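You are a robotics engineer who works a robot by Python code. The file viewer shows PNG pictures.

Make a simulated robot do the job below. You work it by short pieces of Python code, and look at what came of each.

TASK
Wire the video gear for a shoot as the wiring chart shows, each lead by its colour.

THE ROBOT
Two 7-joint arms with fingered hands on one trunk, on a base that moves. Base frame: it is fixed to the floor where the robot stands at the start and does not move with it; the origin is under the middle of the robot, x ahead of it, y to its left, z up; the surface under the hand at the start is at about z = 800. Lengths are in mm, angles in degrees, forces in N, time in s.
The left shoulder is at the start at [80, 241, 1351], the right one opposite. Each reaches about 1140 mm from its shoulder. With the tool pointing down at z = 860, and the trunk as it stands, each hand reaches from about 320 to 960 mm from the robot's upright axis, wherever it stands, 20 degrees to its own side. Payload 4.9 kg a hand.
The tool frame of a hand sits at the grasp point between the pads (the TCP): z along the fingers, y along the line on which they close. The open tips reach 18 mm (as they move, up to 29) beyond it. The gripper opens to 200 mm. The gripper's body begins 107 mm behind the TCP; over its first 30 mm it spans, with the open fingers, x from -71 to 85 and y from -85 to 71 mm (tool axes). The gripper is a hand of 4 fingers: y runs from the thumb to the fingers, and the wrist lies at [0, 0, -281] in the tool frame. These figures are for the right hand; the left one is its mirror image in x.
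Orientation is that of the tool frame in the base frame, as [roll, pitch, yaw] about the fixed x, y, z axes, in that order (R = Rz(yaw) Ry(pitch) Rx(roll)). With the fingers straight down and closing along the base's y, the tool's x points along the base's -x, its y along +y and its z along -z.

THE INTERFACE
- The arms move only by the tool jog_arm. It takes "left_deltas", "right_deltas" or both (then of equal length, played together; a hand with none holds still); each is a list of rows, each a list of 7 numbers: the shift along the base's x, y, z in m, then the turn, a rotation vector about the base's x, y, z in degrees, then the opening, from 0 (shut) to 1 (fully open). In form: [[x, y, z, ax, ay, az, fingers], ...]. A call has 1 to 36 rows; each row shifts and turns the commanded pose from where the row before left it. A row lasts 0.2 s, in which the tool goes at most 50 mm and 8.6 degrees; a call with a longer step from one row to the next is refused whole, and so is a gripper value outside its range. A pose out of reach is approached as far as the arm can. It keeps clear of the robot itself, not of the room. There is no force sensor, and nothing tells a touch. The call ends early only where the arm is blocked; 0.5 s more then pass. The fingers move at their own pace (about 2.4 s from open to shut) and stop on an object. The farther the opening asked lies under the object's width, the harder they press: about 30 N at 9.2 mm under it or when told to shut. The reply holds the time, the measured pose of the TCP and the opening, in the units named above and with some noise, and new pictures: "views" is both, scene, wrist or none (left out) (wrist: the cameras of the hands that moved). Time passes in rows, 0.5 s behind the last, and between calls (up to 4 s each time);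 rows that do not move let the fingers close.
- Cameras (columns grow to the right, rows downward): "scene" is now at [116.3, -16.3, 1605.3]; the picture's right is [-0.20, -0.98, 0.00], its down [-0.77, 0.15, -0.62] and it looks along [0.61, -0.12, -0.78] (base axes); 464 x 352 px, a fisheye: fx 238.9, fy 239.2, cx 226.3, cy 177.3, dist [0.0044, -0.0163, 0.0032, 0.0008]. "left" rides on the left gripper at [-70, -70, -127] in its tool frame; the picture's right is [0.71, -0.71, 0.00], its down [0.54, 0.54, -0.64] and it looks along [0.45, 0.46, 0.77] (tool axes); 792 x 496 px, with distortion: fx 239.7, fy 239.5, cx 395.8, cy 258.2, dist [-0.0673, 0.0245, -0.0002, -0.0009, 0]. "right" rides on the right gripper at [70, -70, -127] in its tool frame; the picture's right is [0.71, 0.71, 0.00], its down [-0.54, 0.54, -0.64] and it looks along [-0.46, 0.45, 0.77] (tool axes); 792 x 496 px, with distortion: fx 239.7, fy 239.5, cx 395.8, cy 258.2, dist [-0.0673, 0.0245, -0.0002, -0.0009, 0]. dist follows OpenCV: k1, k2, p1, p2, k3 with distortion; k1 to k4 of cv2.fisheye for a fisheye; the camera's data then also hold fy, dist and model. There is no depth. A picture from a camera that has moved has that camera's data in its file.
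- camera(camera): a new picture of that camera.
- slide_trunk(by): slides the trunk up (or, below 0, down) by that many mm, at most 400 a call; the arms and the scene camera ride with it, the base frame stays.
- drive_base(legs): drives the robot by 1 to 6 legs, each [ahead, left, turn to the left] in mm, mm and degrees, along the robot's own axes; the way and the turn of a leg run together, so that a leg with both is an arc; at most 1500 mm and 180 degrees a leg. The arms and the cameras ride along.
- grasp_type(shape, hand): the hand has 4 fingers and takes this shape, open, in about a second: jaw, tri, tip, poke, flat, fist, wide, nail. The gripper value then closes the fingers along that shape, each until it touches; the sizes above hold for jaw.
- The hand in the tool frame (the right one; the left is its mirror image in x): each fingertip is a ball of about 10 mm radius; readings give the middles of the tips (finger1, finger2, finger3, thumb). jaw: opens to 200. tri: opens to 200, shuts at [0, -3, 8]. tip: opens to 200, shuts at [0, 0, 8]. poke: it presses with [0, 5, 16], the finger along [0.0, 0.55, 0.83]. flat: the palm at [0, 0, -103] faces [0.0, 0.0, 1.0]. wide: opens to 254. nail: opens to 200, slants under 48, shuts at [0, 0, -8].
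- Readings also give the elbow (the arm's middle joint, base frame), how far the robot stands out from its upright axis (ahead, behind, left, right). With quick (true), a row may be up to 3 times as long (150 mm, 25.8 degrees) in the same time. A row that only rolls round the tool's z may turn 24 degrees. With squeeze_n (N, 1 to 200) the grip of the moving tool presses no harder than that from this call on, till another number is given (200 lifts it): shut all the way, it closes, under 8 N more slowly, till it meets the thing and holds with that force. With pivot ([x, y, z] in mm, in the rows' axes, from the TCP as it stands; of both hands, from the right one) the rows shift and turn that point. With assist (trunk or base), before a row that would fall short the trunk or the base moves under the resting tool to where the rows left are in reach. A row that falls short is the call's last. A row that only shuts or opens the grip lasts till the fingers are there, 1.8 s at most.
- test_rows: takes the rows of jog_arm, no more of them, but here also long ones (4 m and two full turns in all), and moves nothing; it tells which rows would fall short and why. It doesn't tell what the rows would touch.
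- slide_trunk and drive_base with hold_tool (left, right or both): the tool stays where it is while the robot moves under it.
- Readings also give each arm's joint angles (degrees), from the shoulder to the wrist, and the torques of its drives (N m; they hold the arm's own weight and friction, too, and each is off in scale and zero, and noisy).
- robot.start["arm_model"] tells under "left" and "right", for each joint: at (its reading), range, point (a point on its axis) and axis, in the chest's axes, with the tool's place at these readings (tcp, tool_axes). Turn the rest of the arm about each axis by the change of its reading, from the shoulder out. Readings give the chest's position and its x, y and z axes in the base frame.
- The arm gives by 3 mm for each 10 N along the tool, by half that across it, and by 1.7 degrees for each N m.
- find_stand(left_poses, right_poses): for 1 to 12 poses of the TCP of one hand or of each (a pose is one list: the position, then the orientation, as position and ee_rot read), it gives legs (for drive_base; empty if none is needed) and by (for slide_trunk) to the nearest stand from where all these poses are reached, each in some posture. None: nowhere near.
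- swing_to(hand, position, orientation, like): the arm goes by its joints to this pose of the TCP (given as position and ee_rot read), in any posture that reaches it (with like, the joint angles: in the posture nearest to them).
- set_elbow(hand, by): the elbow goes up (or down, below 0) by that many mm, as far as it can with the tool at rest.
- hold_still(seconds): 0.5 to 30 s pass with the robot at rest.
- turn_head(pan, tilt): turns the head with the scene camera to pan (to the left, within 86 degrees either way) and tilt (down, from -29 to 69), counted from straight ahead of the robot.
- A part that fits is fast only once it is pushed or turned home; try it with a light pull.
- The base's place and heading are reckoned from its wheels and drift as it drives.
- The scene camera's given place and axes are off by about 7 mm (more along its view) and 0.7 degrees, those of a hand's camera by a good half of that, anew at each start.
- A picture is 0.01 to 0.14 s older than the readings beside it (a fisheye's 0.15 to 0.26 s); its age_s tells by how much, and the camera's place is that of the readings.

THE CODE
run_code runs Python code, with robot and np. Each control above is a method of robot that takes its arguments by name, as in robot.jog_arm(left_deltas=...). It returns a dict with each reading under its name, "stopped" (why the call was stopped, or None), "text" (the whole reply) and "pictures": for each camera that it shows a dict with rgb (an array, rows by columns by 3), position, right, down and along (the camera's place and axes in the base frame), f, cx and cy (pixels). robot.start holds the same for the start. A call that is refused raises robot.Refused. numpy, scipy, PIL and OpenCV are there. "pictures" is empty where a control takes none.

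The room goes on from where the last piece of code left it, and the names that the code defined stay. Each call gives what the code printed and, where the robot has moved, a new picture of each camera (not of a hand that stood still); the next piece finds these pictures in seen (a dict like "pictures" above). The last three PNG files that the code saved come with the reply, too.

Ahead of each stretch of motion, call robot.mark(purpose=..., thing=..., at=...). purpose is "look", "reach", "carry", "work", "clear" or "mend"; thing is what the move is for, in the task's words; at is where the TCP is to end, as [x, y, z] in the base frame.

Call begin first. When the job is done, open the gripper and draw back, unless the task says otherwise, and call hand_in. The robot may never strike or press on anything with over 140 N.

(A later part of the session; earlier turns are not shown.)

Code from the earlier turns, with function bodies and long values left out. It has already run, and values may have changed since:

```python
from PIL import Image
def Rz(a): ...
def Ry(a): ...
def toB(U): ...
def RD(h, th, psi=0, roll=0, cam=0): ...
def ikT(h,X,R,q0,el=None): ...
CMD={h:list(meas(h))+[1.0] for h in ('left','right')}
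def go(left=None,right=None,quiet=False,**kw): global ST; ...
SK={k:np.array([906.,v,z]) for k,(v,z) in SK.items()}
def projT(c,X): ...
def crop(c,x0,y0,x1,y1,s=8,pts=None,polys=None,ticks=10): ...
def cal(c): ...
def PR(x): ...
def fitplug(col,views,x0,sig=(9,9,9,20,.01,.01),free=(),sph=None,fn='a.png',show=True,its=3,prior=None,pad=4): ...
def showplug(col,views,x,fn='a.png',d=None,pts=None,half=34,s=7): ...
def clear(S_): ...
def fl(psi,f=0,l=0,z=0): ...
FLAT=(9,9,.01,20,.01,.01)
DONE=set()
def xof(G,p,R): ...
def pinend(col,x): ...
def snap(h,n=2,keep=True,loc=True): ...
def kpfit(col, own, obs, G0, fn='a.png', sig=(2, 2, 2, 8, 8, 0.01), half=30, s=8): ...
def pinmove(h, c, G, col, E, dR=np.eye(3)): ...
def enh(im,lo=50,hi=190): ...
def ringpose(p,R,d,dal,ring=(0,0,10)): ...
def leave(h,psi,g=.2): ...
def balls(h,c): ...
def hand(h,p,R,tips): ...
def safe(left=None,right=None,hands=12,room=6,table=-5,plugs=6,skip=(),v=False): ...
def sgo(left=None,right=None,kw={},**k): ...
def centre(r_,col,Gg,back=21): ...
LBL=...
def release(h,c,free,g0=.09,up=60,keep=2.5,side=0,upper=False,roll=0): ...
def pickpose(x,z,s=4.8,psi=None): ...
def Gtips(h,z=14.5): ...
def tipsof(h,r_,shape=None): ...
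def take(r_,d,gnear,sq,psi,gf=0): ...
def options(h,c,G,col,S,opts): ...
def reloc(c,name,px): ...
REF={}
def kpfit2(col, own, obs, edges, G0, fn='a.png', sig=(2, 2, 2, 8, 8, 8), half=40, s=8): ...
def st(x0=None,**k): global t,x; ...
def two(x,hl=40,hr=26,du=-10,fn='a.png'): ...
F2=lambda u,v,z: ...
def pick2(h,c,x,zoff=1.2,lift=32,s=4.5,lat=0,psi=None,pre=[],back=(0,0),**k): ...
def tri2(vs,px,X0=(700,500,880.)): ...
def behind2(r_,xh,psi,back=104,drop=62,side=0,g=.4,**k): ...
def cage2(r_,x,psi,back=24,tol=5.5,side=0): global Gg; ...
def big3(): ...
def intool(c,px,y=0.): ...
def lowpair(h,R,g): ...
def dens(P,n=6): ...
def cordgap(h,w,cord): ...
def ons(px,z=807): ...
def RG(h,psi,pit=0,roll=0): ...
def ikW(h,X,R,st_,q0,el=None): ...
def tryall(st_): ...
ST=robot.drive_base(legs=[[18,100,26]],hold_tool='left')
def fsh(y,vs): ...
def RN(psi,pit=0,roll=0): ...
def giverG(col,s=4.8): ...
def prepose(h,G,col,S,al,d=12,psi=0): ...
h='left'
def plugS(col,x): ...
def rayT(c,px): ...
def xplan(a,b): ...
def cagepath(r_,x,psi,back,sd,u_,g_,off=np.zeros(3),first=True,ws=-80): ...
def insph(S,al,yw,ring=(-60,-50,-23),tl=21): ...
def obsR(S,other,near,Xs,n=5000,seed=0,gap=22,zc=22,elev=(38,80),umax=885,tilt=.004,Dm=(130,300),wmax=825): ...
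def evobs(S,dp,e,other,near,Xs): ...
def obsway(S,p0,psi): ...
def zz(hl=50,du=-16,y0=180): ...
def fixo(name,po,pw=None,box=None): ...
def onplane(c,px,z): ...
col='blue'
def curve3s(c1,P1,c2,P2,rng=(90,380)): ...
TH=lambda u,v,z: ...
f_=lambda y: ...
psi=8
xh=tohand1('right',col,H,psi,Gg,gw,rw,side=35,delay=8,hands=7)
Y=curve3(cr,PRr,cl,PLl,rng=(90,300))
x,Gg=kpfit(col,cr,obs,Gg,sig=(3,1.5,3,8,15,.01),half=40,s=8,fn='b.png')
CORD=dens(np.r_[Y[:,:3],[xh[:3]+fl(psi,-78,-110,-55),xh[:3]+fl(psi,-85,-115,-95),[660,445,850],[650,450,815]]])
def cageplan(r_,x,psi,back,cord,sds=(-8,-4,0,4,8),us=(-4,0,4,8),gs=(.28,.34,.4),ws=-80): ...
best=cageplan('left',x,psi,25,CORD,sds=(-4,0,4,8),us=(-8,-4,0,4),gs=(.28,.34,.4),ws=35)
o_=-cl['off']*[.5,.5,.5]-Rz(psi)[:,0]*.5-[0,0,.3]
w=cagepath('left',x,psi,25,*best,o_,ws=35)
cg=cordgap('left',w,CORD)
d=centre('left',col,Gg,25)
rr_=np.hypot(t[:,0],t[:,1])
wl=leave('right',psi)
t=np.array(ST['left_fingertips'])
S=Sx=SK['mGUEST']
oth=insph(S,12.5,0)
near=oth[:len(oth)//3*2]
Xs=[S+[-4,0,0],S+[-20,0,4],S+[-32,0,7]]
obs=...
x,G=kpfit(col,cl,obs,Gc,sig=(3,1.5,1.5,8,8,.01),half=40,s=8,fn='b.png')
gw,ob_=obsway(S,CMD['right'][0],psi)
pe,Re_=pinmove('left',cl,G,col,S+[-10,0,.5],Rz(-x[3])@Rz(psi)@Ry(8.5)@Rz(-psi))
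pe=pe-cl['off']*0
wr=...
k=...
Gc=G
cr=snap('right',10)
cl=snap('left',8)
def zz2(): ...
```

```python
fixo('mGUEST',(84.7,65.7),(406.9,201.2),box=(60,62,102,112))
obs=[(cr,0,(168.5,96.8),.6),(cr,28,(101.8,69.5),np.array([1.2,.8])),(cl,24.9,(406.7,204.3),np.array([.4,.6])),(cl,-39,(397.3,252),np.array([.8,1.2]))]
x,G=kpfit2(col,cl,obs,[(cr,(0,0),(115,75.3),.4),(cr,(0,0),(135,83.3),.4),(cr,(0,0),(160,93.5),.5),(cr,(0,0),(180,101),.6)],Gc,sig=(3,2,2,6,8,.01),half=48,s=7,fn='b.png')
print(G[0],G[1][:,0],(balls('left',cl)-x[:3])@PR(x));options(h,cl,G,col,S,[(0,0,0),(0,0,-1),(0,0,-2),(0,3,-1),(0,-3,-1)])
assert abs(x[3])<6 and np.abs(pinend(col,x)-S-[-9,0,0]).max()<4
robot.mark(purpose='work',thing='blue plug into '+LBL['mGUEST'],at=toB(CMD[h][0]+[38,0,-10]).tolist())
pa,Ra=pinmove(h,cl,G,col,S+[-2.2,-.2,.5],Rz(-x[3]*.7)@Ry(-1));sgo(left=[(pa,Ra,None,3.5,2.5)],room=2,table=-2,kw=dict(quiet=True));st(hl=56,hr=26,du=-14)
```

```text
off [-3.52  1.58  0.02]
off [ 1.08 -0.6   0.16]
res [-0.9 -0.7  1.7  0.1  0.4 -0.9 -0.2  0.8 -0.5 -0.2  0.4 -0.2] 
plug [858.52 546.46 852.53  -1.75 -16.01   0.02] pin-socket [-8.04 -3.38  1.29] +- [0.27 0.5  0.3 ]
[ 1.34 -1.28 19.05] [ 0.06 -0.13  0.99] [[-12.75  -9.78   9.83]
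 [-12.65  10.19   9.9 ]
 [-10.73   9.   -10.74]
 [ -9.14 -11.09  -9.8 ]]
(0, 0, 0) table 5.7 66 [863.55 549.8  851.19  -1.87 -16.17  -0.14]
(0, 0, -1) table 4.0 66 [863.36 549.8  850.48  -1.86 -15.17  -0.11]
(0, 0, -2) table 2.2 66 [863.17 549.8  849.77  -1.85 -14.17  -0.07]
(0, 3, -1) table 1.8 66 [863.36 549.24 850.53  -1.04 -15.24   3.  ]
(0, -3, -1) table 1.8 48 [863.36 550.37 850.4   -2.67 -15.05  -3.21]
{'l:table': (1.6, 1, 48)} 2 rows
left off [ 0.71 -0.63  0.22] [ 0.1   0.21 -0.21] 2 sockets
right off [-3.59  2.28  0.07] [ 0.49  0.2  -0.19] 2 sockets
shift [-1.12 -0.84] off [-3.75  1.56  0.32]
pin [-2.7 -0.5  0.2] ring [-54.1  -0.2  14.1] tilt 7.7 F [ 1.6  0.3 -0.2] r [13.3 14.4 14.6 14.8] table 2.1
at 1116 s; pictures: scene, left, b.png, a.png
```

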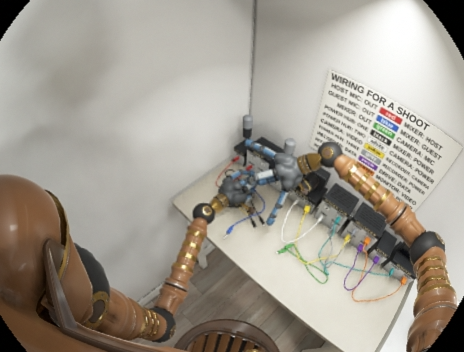

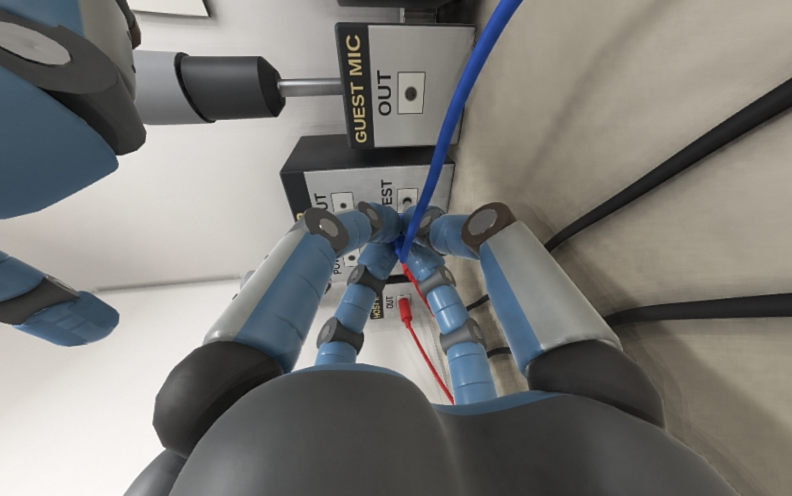

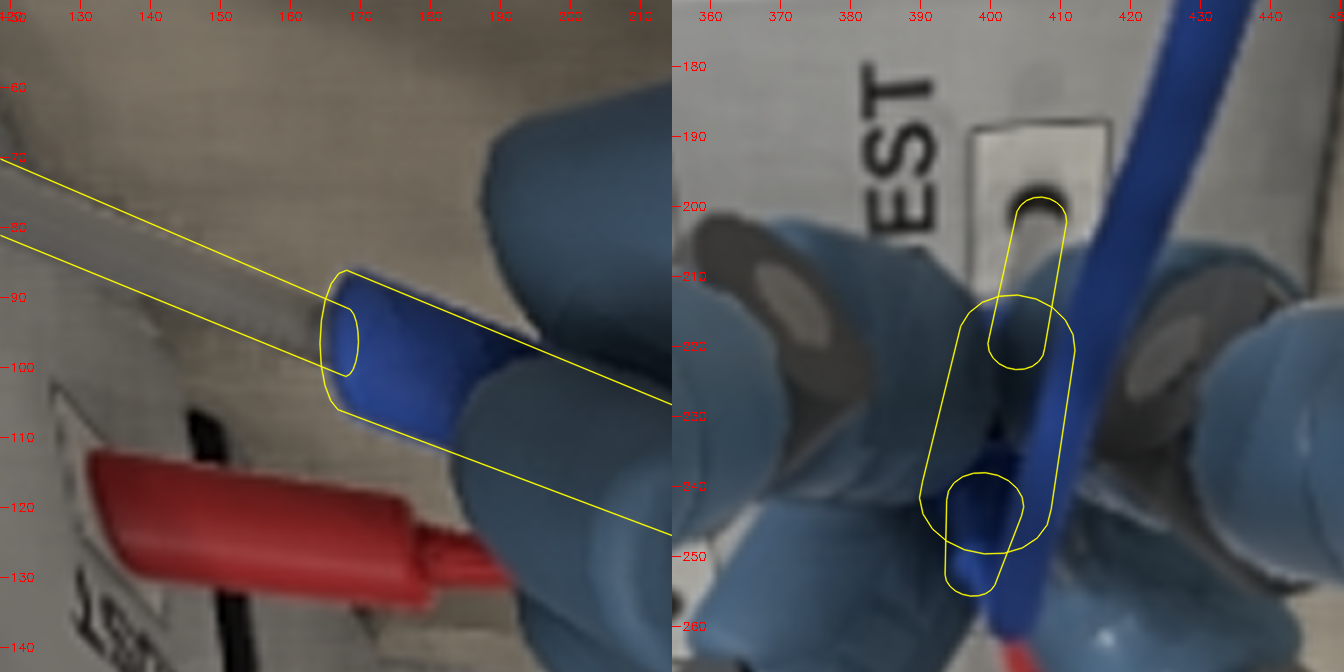

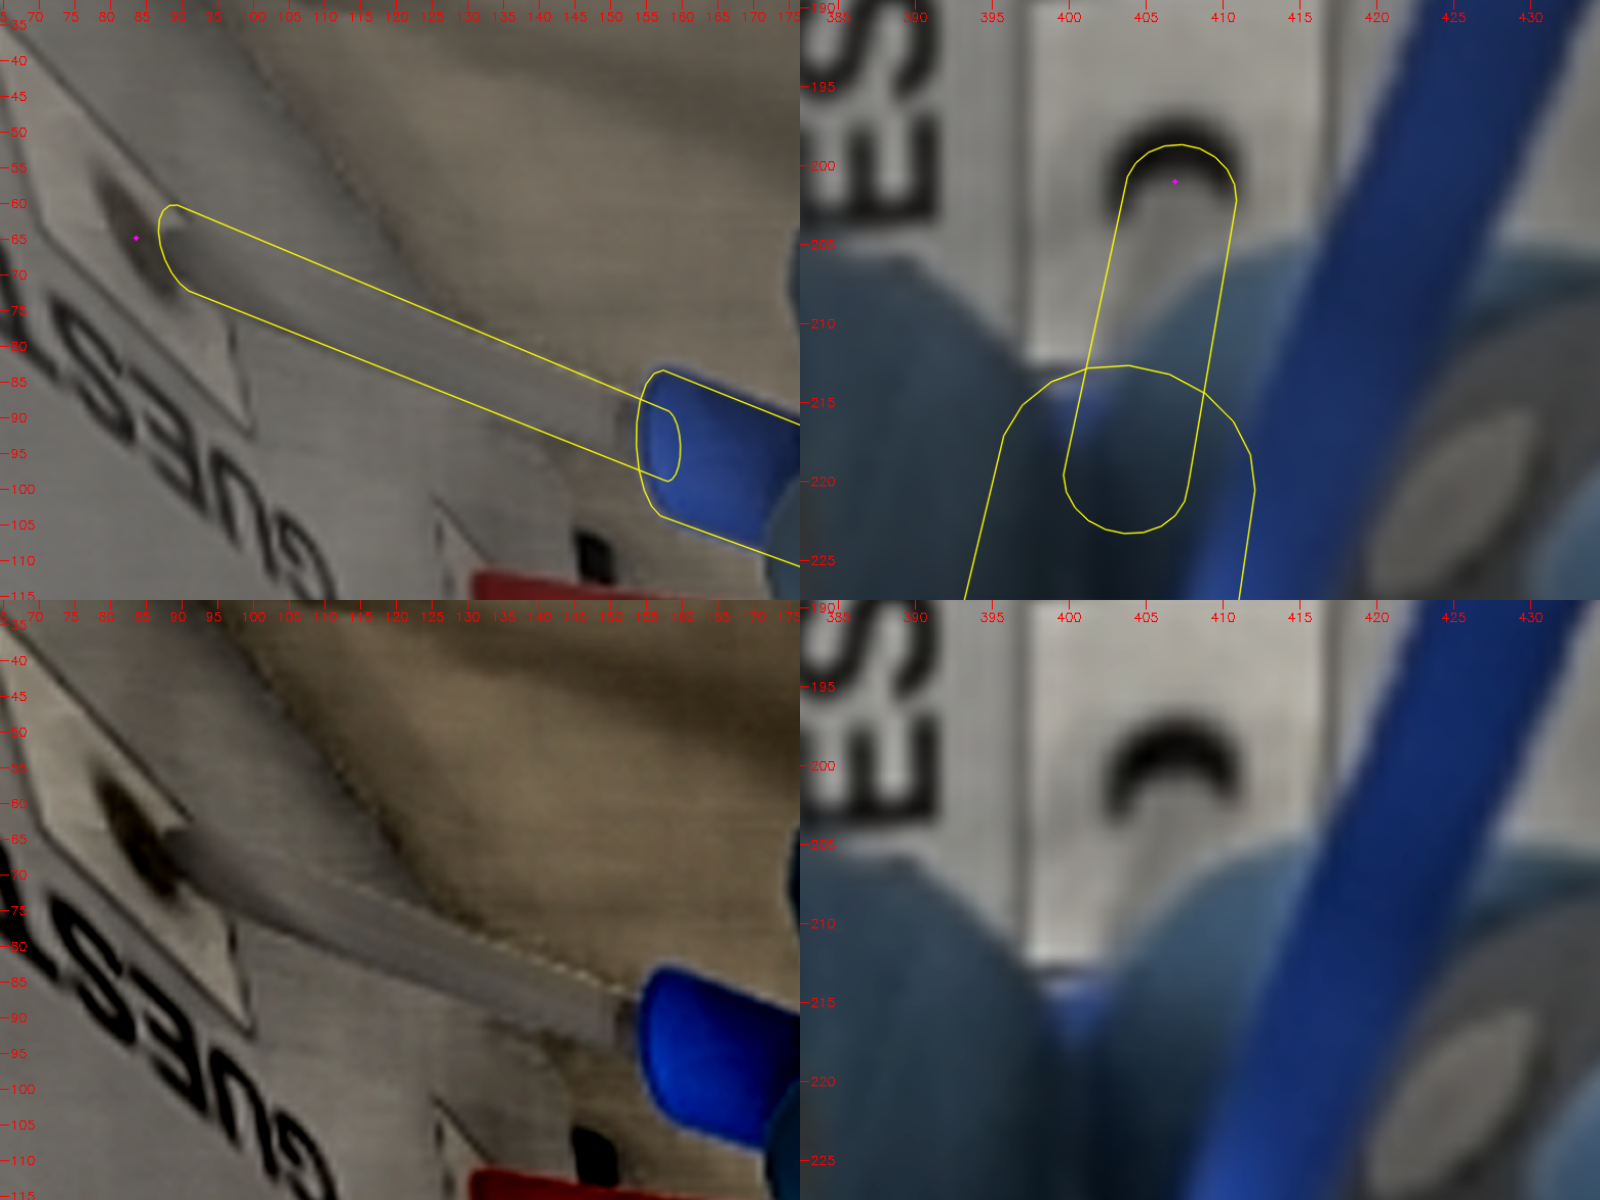

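```python
p,R,_=CMD[h]
go(left=[(p+[6.6,-.1,-.7],R,None,1.8)],quiet=True);st(hl=56,hr=26,du=-14)
```

```text
left off [ 0.51 -0.08  1.49] [ 0.09  0.28 -0.27] 2 sockets
right off [-3.62  2.19  0.07] [ 0.49  0.2  -0.19] 2 sockets
shift [-1.22 -0.84] off [-3.78  1.53  0.33]
pin [ 3.7 -0.1  0.7] ring [-47.7   0.2  14.7] tilt 7.8 F [ 1.2 -0.2 -0.8] r [13.3 14.4 14.6 14.8] table 2.7
at 1118 s; pictures: scene, left, a.png
```

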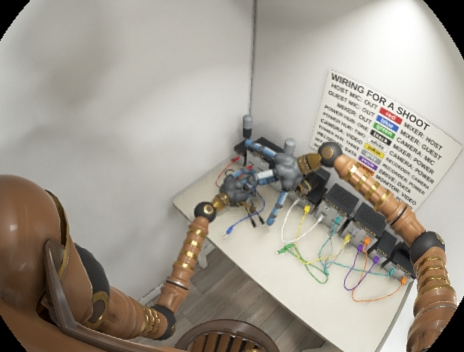

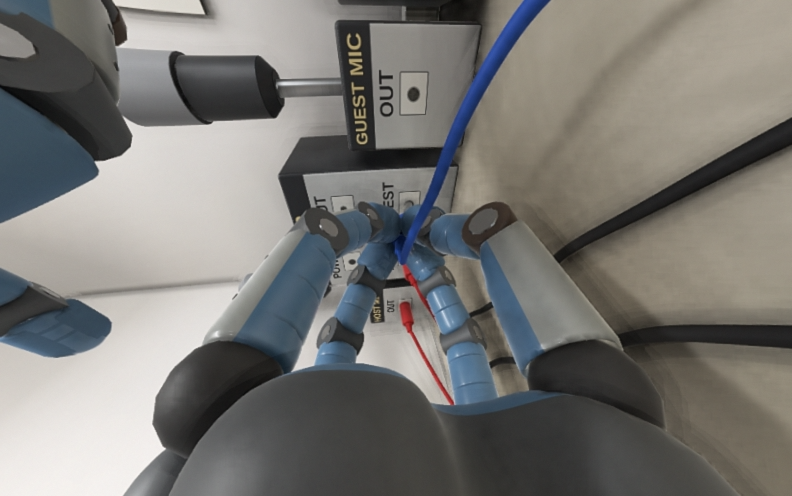

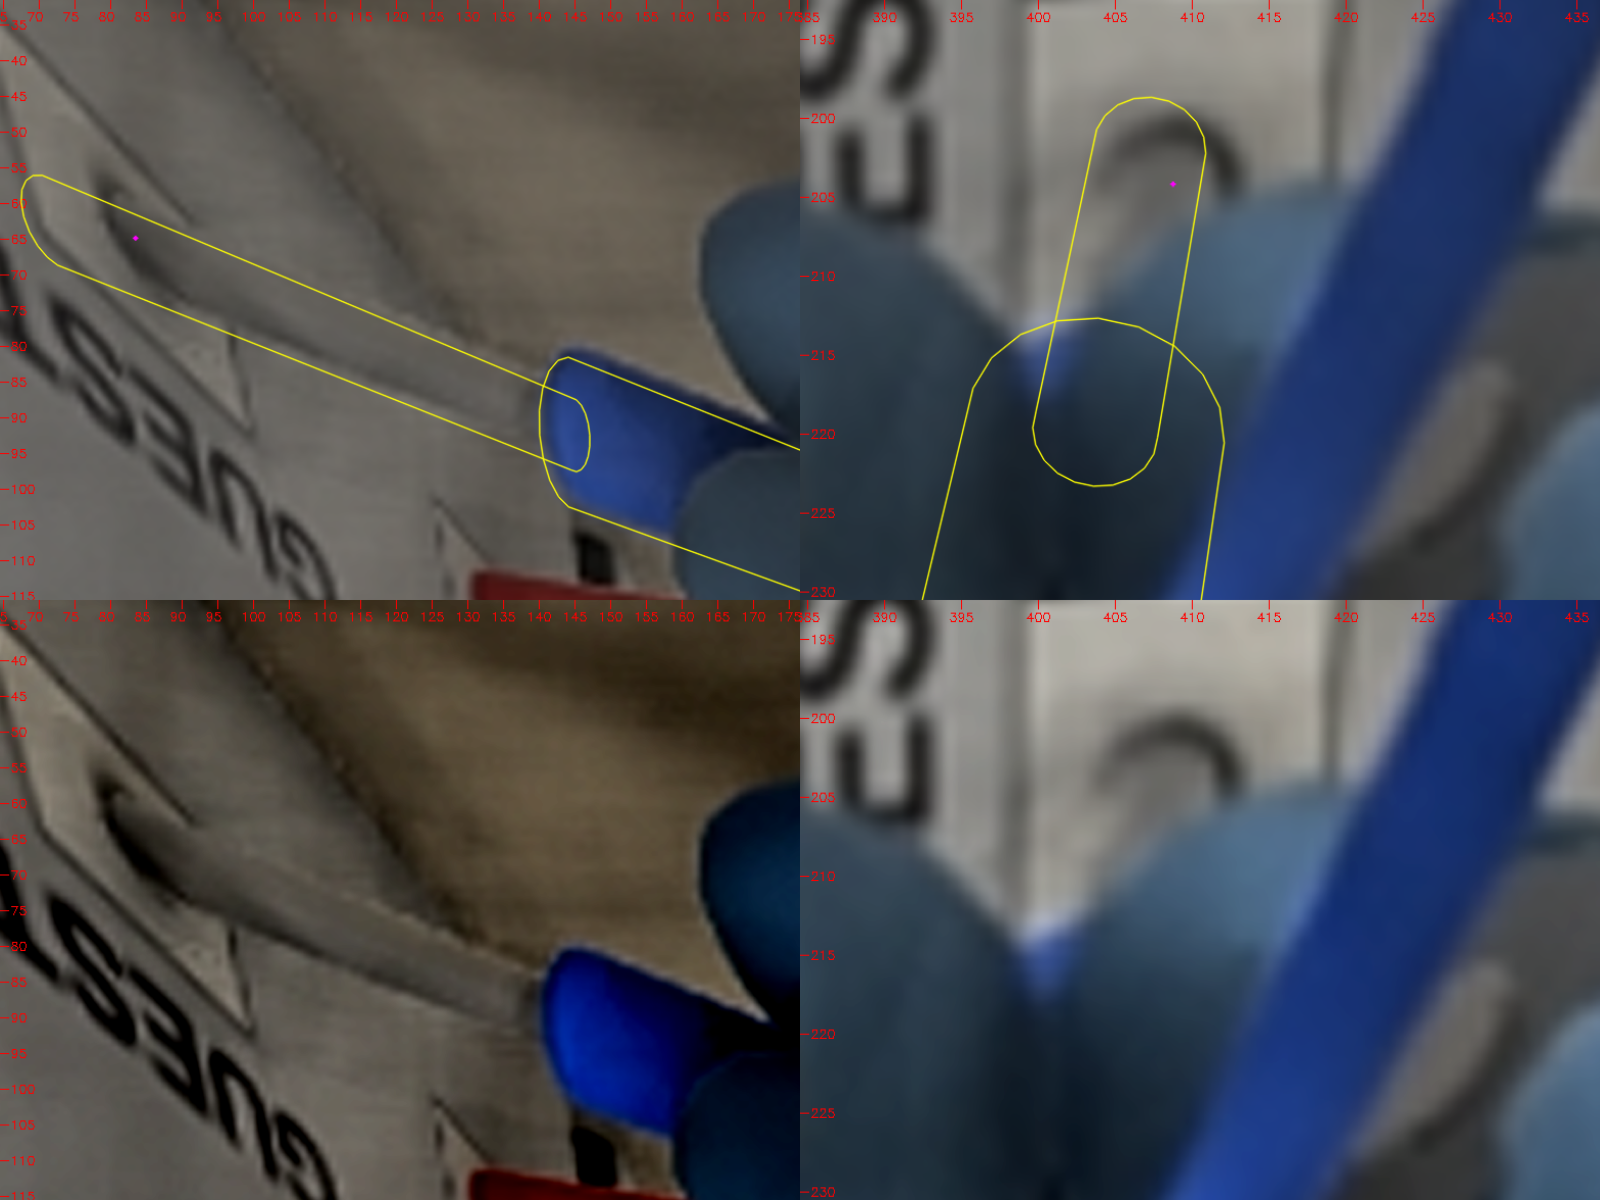

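```python
p,R,_=CMD[h];rg=(0,0,8.5)
w=[(*ringpose(p,R,[1.5,.1,-3],3.5,rg),None,3,3.5),(*ringpose(p,R,[4,.7,-14.4],14,rg),None,2.9,3)]
sgo(left=w,table=-5,room=0,plugs=-3,kw=dict(quiet=True));st(np.r_[S-[14+20,0,0],0,0,0],hl=56,hr=26,du=-14)
```

```text
{'l:table': (0.6, 4, 48)} 5 rows
left off [0.73 0.86 1.39] [ 0.21 -0.22  0.16] 1 sockets
right off [-3.75  2.08  0.07] [ 0.53  0.18 -0.19] 2 sockets
shift [-1.4  -0.86] off [-3.89  1.37  0.25]
pin [  3.2   2.  -25.2] ring [-44.4   2.   -0.7] tilt 21.3 F [-4.3 -1.9  3.2] r [11.5 12.8 17.4 14.8] table 0.6
at 1119 s; pictures: scene, left, a.png
```

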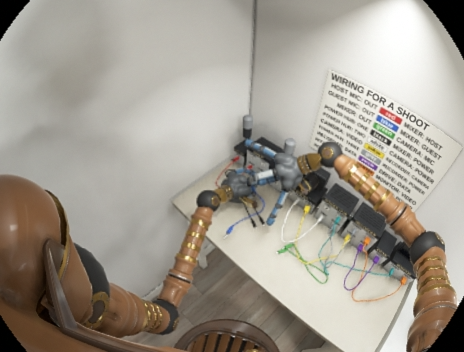

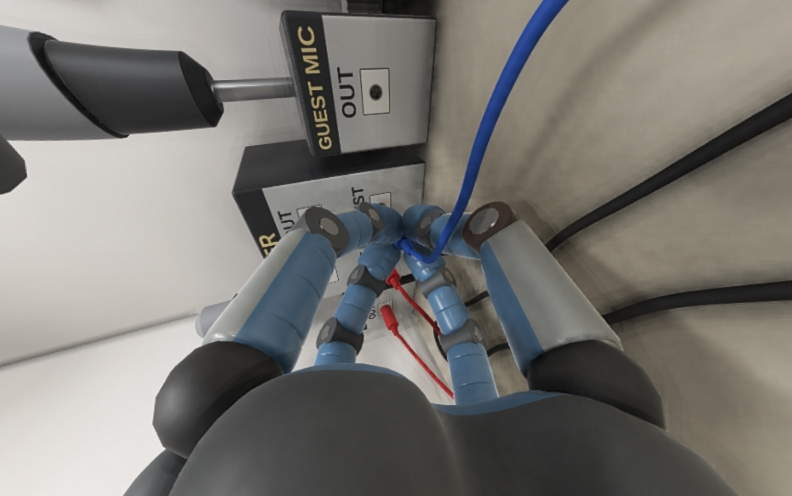

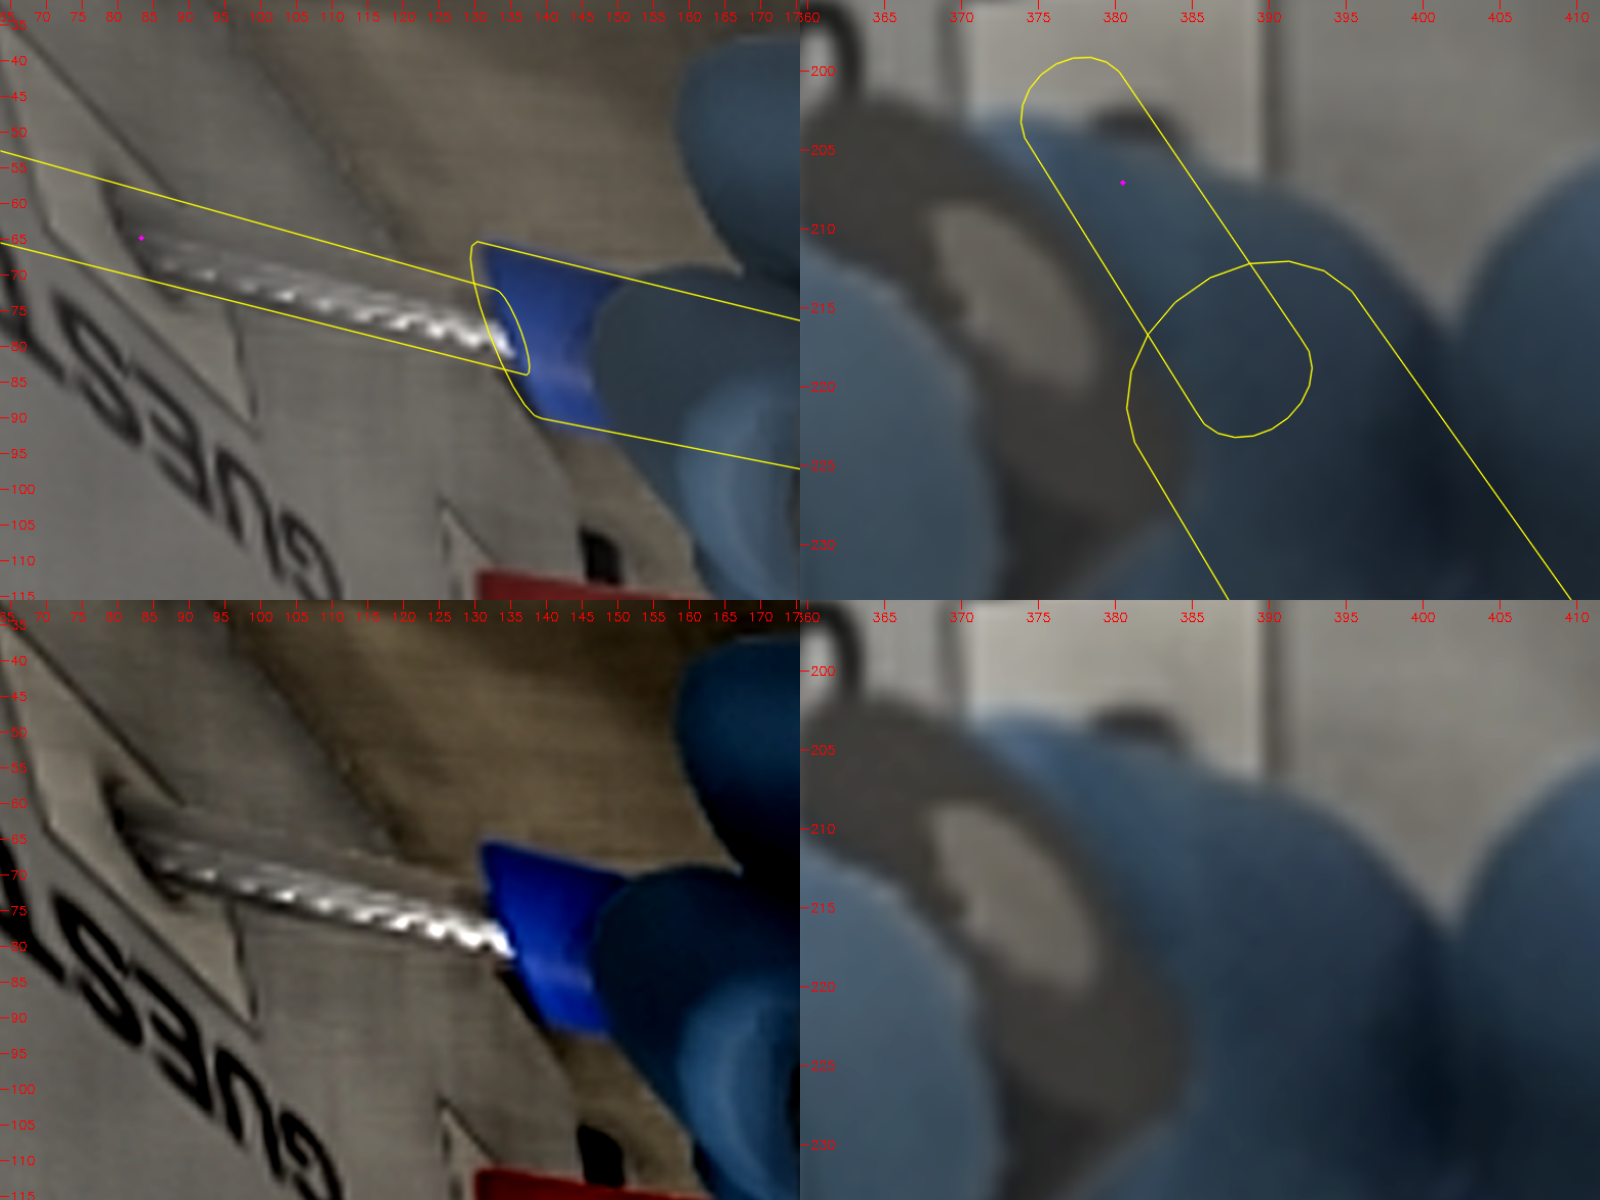

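```python
p,R,_=CMD[h]
w=[(*ringpose(p,R,[3,-.6,.6],.6,rg),None,2,3),(*ringpose(p,R,[16,-1.,.9],1,rg),None,2.5,3)]
go(left=w,quiet=True);st(np.r_[S-[14+10,0,0],0,0,0],hl=44,hr=26,du=-8)
```

```text
left off [-5.87  1.25  2.08] [ 0.17 -0.02  0.06] 1 sockets
right off [-4.63  1.69  0.57] [ 0.53  0.13 -0.17] 2 sockets
shift [-3.85 -2.36] off [-4.49  0.81  0.88]
pin [ 12.    1.3 -24.6] ring [-35.5   0.9   0.3] tilt 22.5 F [-17.5  -3.    4.5] r [11.1 12.  16.7 16.6] table 1.7
at 1121 s; pictures: scene, left, a.png
```

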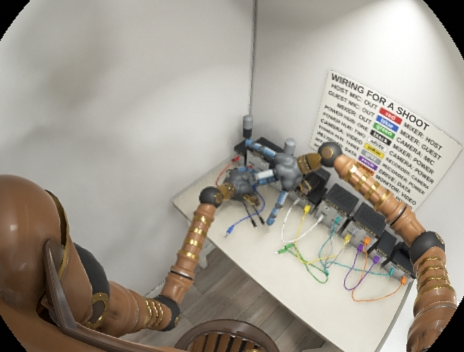

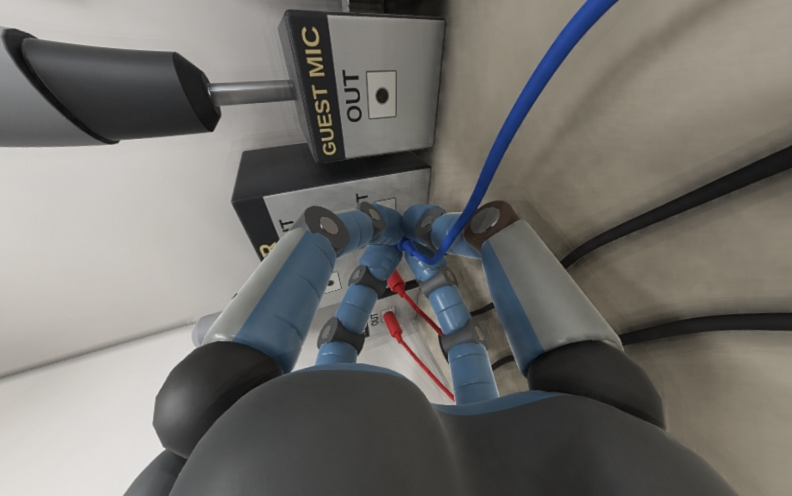

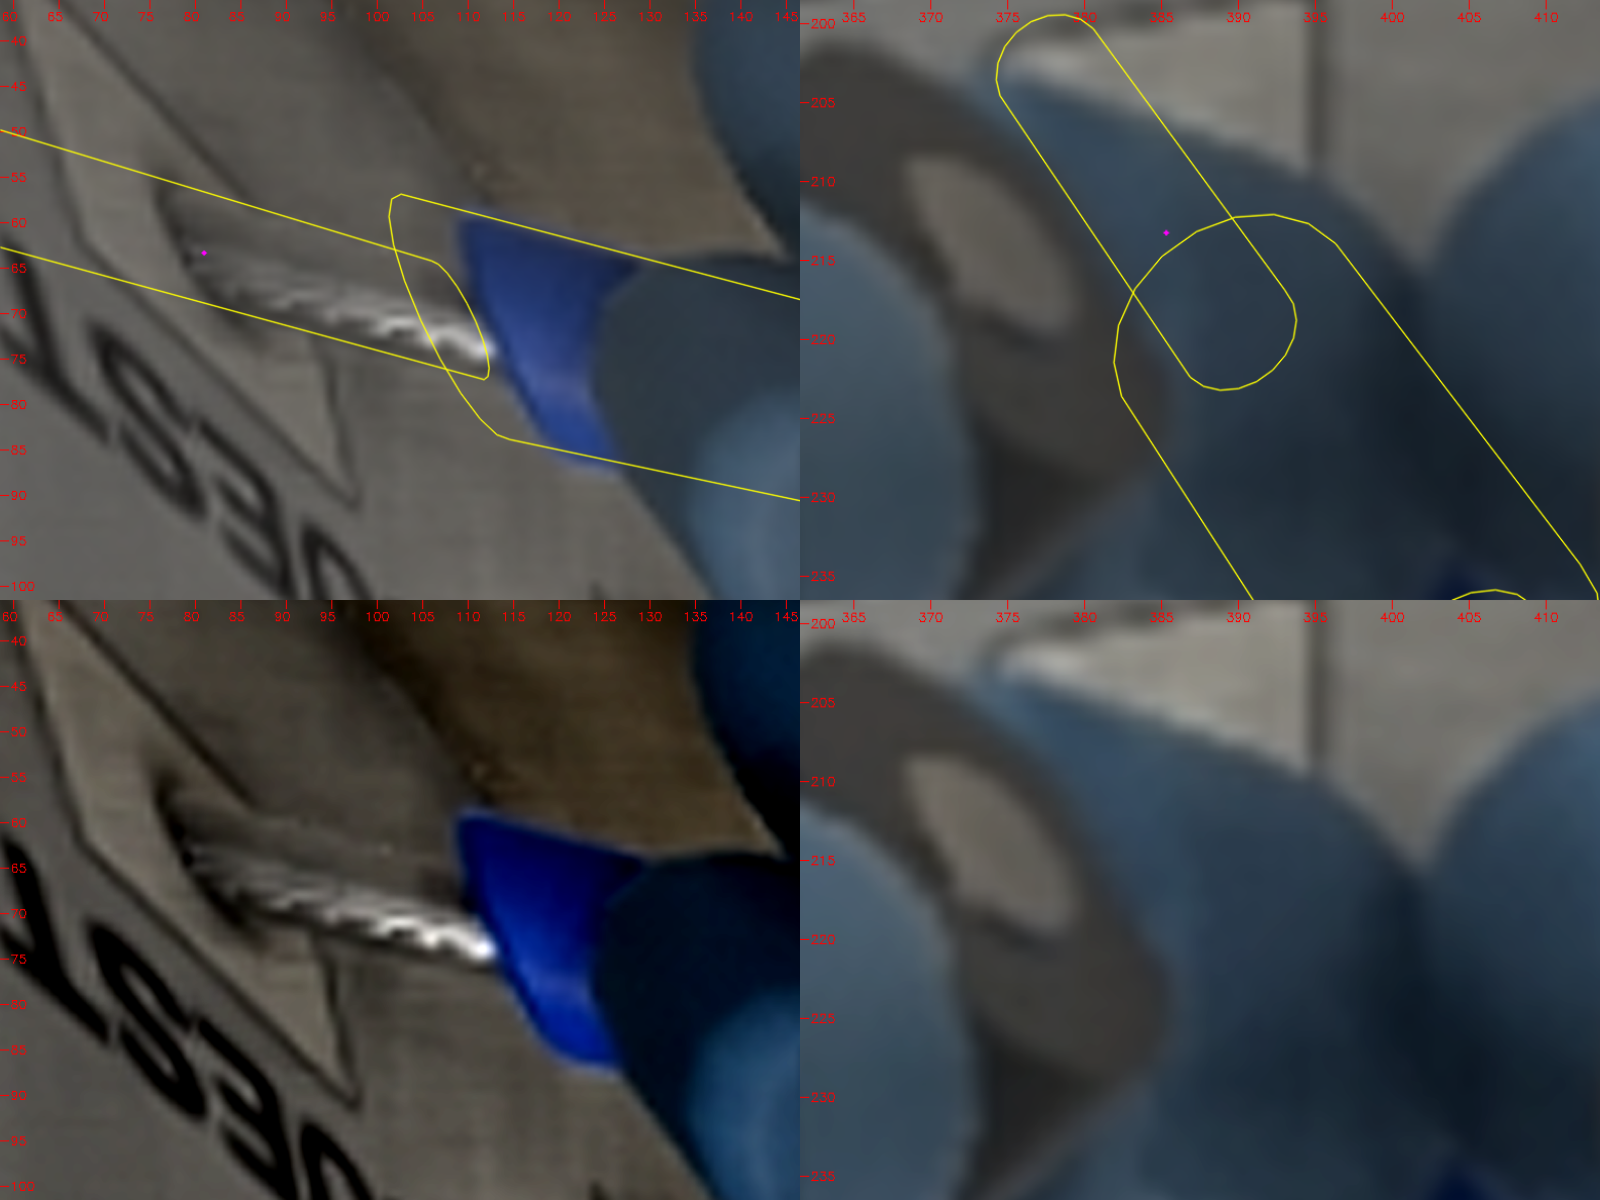

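```python
p,R,_=CMD[h]
w=[(*ringpose(p,R,[3,-.3,0],.3,rg),None,2,3),(*ringpose(p,R,[14.8,-.6,0],.3,rg),None,2.2,3)]
go(left=w,quiet=True);st(np.r_[S-[14,0,0],0,0,0],hl=40,hr=26,du=-8)
```

```text
left off [-7.11  1.35  2.28] [ 0.11 -0.25  0.13] 1 sockets
right off [-4.85  1.69  0.72] [ 0.53  0.12 -0.16] 2 sockets
shift [5.78 6.34] off [-2.96  1.25 -2.11]
pin [ 25.6   0.8 -24.4] ring [-22.6   0.    0.1] tilt 22.5 F [-25.3  -4.4   6.6] r [10.9 10.3 16.9 16.6] table 0.1
at 1123 s; pictures: scene, left, a.png
```

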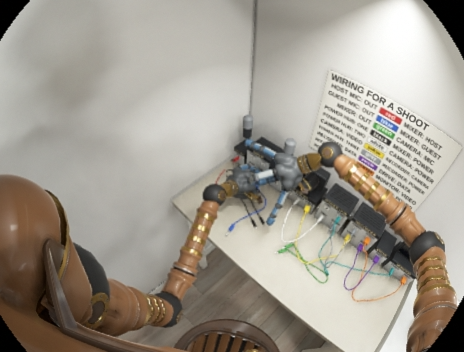

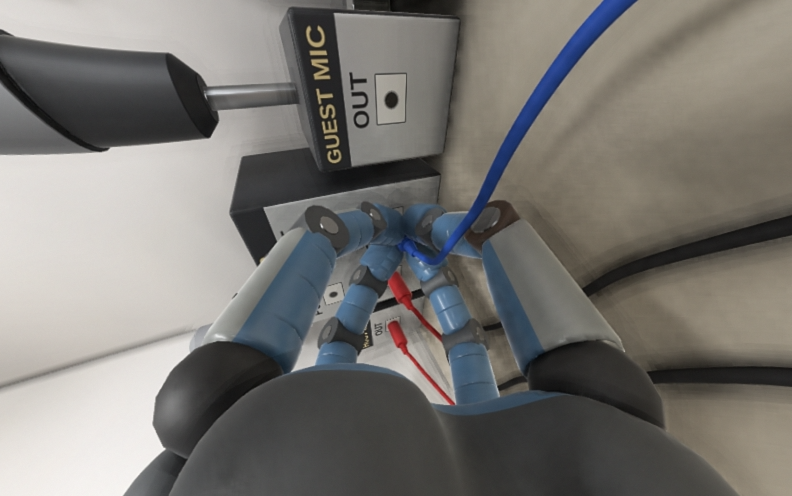

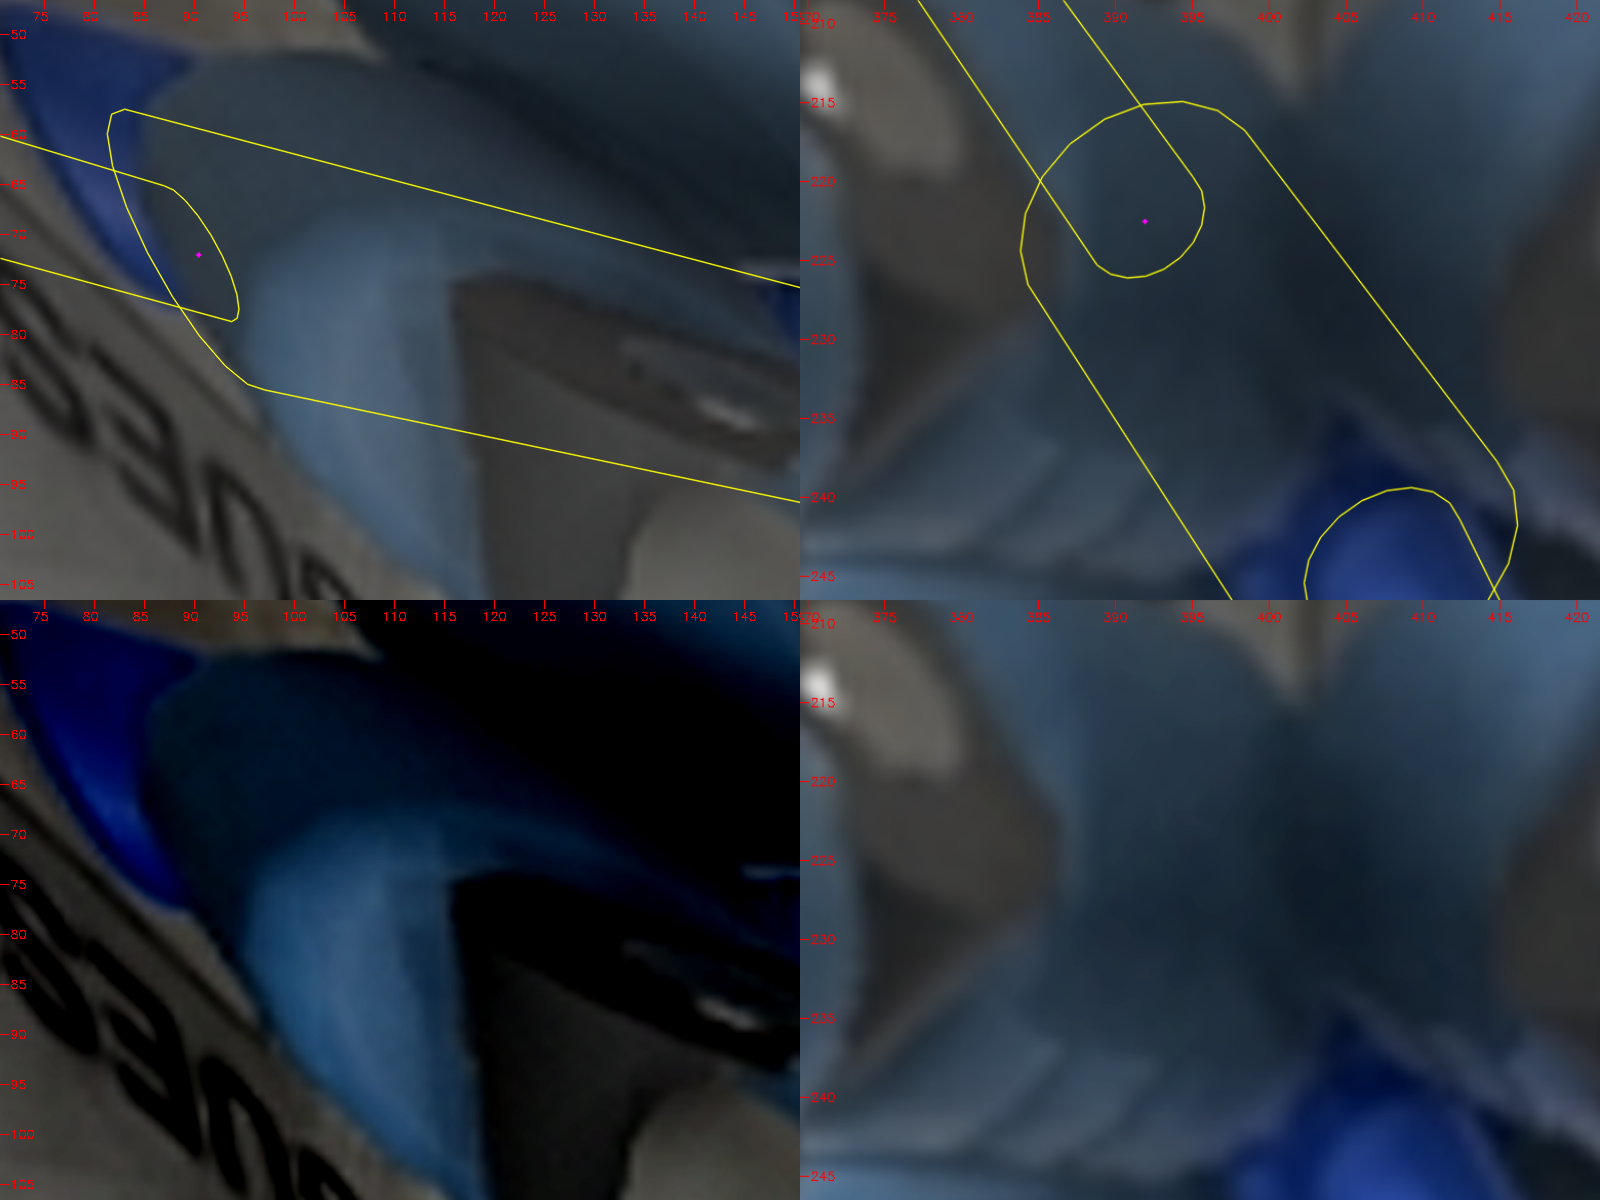

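```python
REF.clear();cr=snap('right',6);reloc(cr,'mGUEST',(80.6,62.9));showplug(col,[cr],np.r_[S-[14,0,0],0,0,0],fn='b.png',half=40,s=10)
a_=onplane(cr,(496,60),808.2);b_=onplane(cr,(526,65),808.2);hh=np.degrees(np.arctan2(*(b_-a_)[[1,0]]))
xo=fitplug(col,[cr],[*a_,808.2,hh,0,0],sig=FLAT,fn='a.png');print(a_,hh,xo)
cs=snap('scene');Image.fromarray(enh(crop(cs,190,150,280,250,10),60,240)).save('c.png')
for ps in (xo[3],xo[3]+8):
    pk,Rk=pickpose(xo,801.7,5,ps);q,e,pts=ikT('right',pk,Rk,[10,70,-80,70,85,-70,-ps+24]);print(round(ps),q.round(),round(e,1),(pk+tipsof('right',23)@Rk.T).round().tolist())
```

```text
right off [-4.85  1.69  0.72] [ 0.53  0.12 -0.16] 2 sockets
off [-4.97  1.44  0.71]
[619.37 458.63] -165.2203312772108 [ 633.38  461.57  808.2  -166.7    -0.     -0.  ]
-167 [   1.   39.  -66.   89.   37. -104.  172.] 0.0 [[766.0, 493.0, 813.0], [630.0, 437.0, 810.0], [484.0, 426.0, 813.0], [619.0, 482.0, 810.0]]
-159 [  5.  49. -80.  89.  48. -97. 172.] 0.0 [[760.0, 512.0, 813.0], [633.0, 438.0, 810.0], [490.0, 407.0, 813.0], [616.0, 481.0, 810.0]]
at 1123 s; pictures: b.png, a.png, c.png
```

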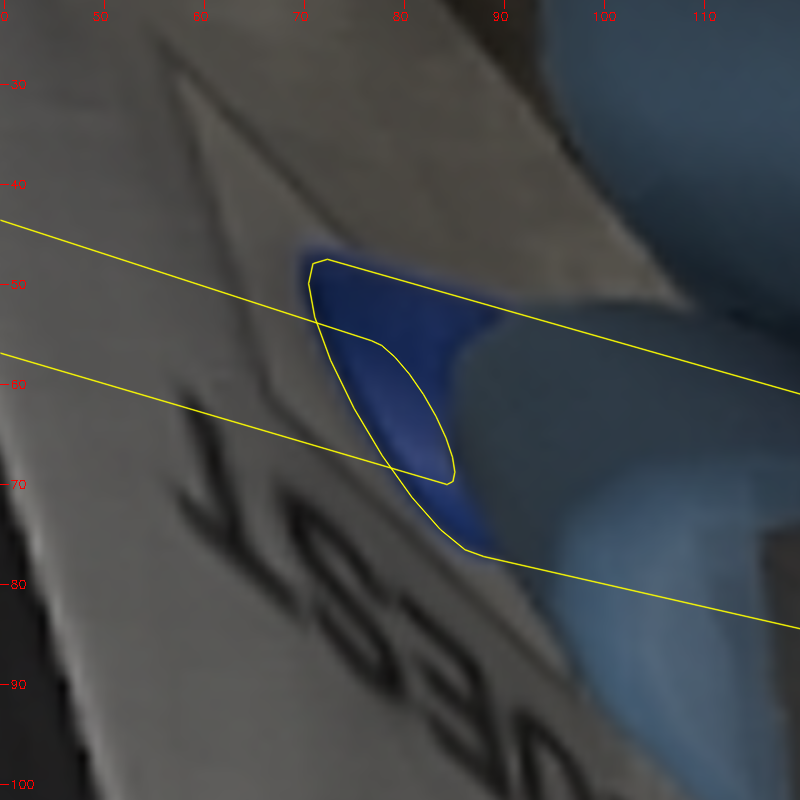

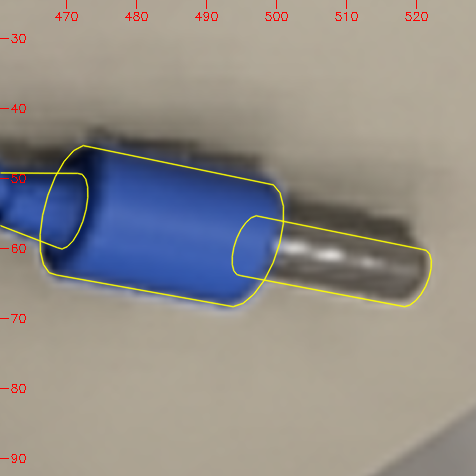

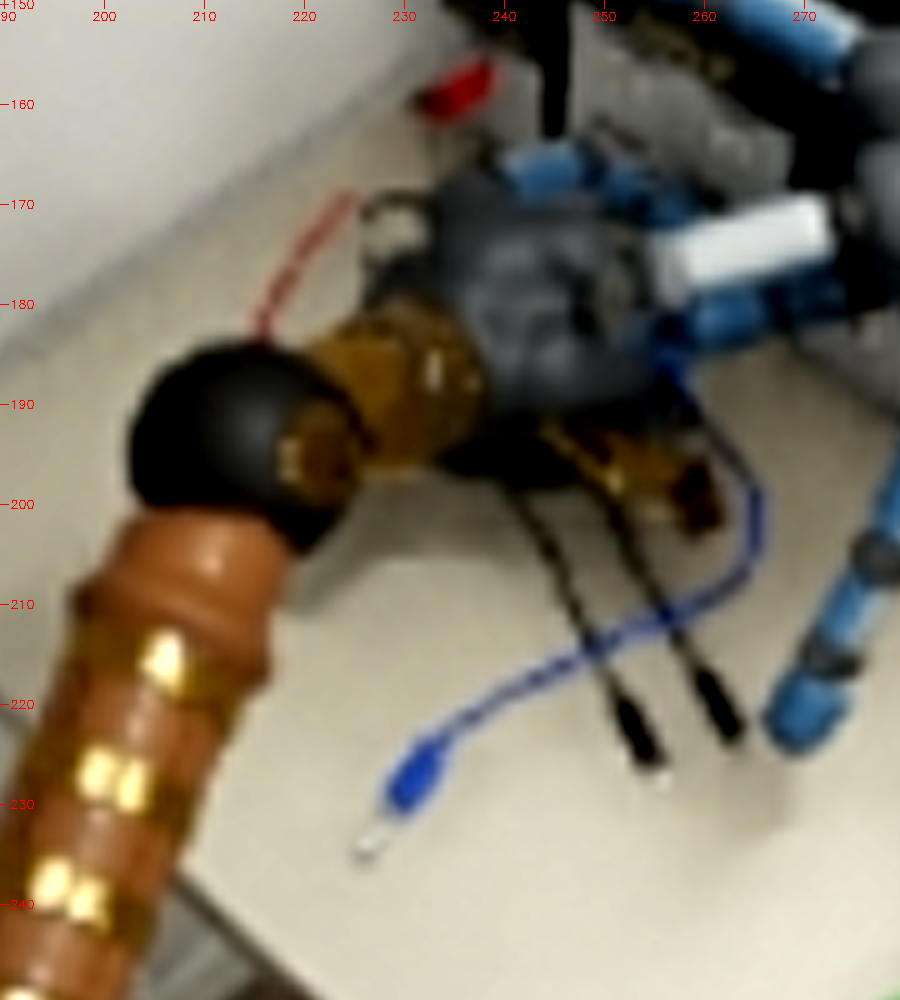

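```python
pr0=CMD['right'][0];cl=snap('left',3)
p,R,_=CMD[h];w=release(h,cl,(-.5,0,.8),g0=.095,keep=1.)[:5];p0,R0=w[2][0],w[2][1]
w=w+[(*ringpose(p0,R0,[-62,-2,3],7.5),.17,12,5),(*ringpose(p0,R0,[-95,-3,14],7.5),.18,16,5),(*ringpose(p0,R0,[-130,0,65],4),.22,20,5)]
wr=[(None,None,None),(pr0+[-4,-45,40],RG('right',57,25,42),None,16),((725,370,1040),RG('right',35,12,22),.12,20),((700,340,1045),RG('right',0,0,3),.12,20)]
robot.mark(purpose='clear',thing='blue plug, seated',at=toB(w[-1][0]).tolist())
sgo(left=w,right=wr,table=-5,room=-2,plugs=-3,hands=6,v=True);DONE.add('mGUEST');EXCL=set();REF.clear();cl=snap('left');cr=snap('right',4);cs=snap('scene');big3()
```

```text
left off [-7.1   1.34  2.28] [ 0.11 -0.25  0.13] 1 sockets
{'l:table': (-0.5, 0, 48), 'l:mixer': (2.1, 1, 0), 'l:gmic': (15.6, 1, 5), 'l:plugs': (21.2, 1, 41)} 17 rows
left [  0.  -7.  -0.  97.  26. -60.   9.   0.] [  4.   5.   4. 121.  33. -42.  15.   0.]
right [  21.   60.  -86.   89.   65. -115.  -93.    0.] [ 39.  62. -70. 119. 102. -60.  17.   0.]
left pos [747.04 549.89 909.9 ] err [-0.07  0.89 -0.35] rot [-0.15  0.2  -0.13] gap 44.0 q [  4.   -7.    4.2 122.5  32.6 -60.4  11.8] el [162.27 325.89 900.6 ]
right pos [ 696.3   341.21 1044.2 ] err [-3.7   1.21 -0.8 ] rot [ 0.2 -0.4  0.1] gap 24.7 q [ 25.4  89.3 -92.5 115.9  86.3 -85.4  25.9] el [ 833.36  -66.35 1343.3 ]
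left off [-0.26  0.16  0.12] [-0.09  0.2  -0.22] 2 sockets
right off [-2.4   0.59 -1.47] [ 0.15 -0.43  0.07] 4 sockets
at 1127 s; pictures: scene, right, left, a.png, b.png, c.png
```

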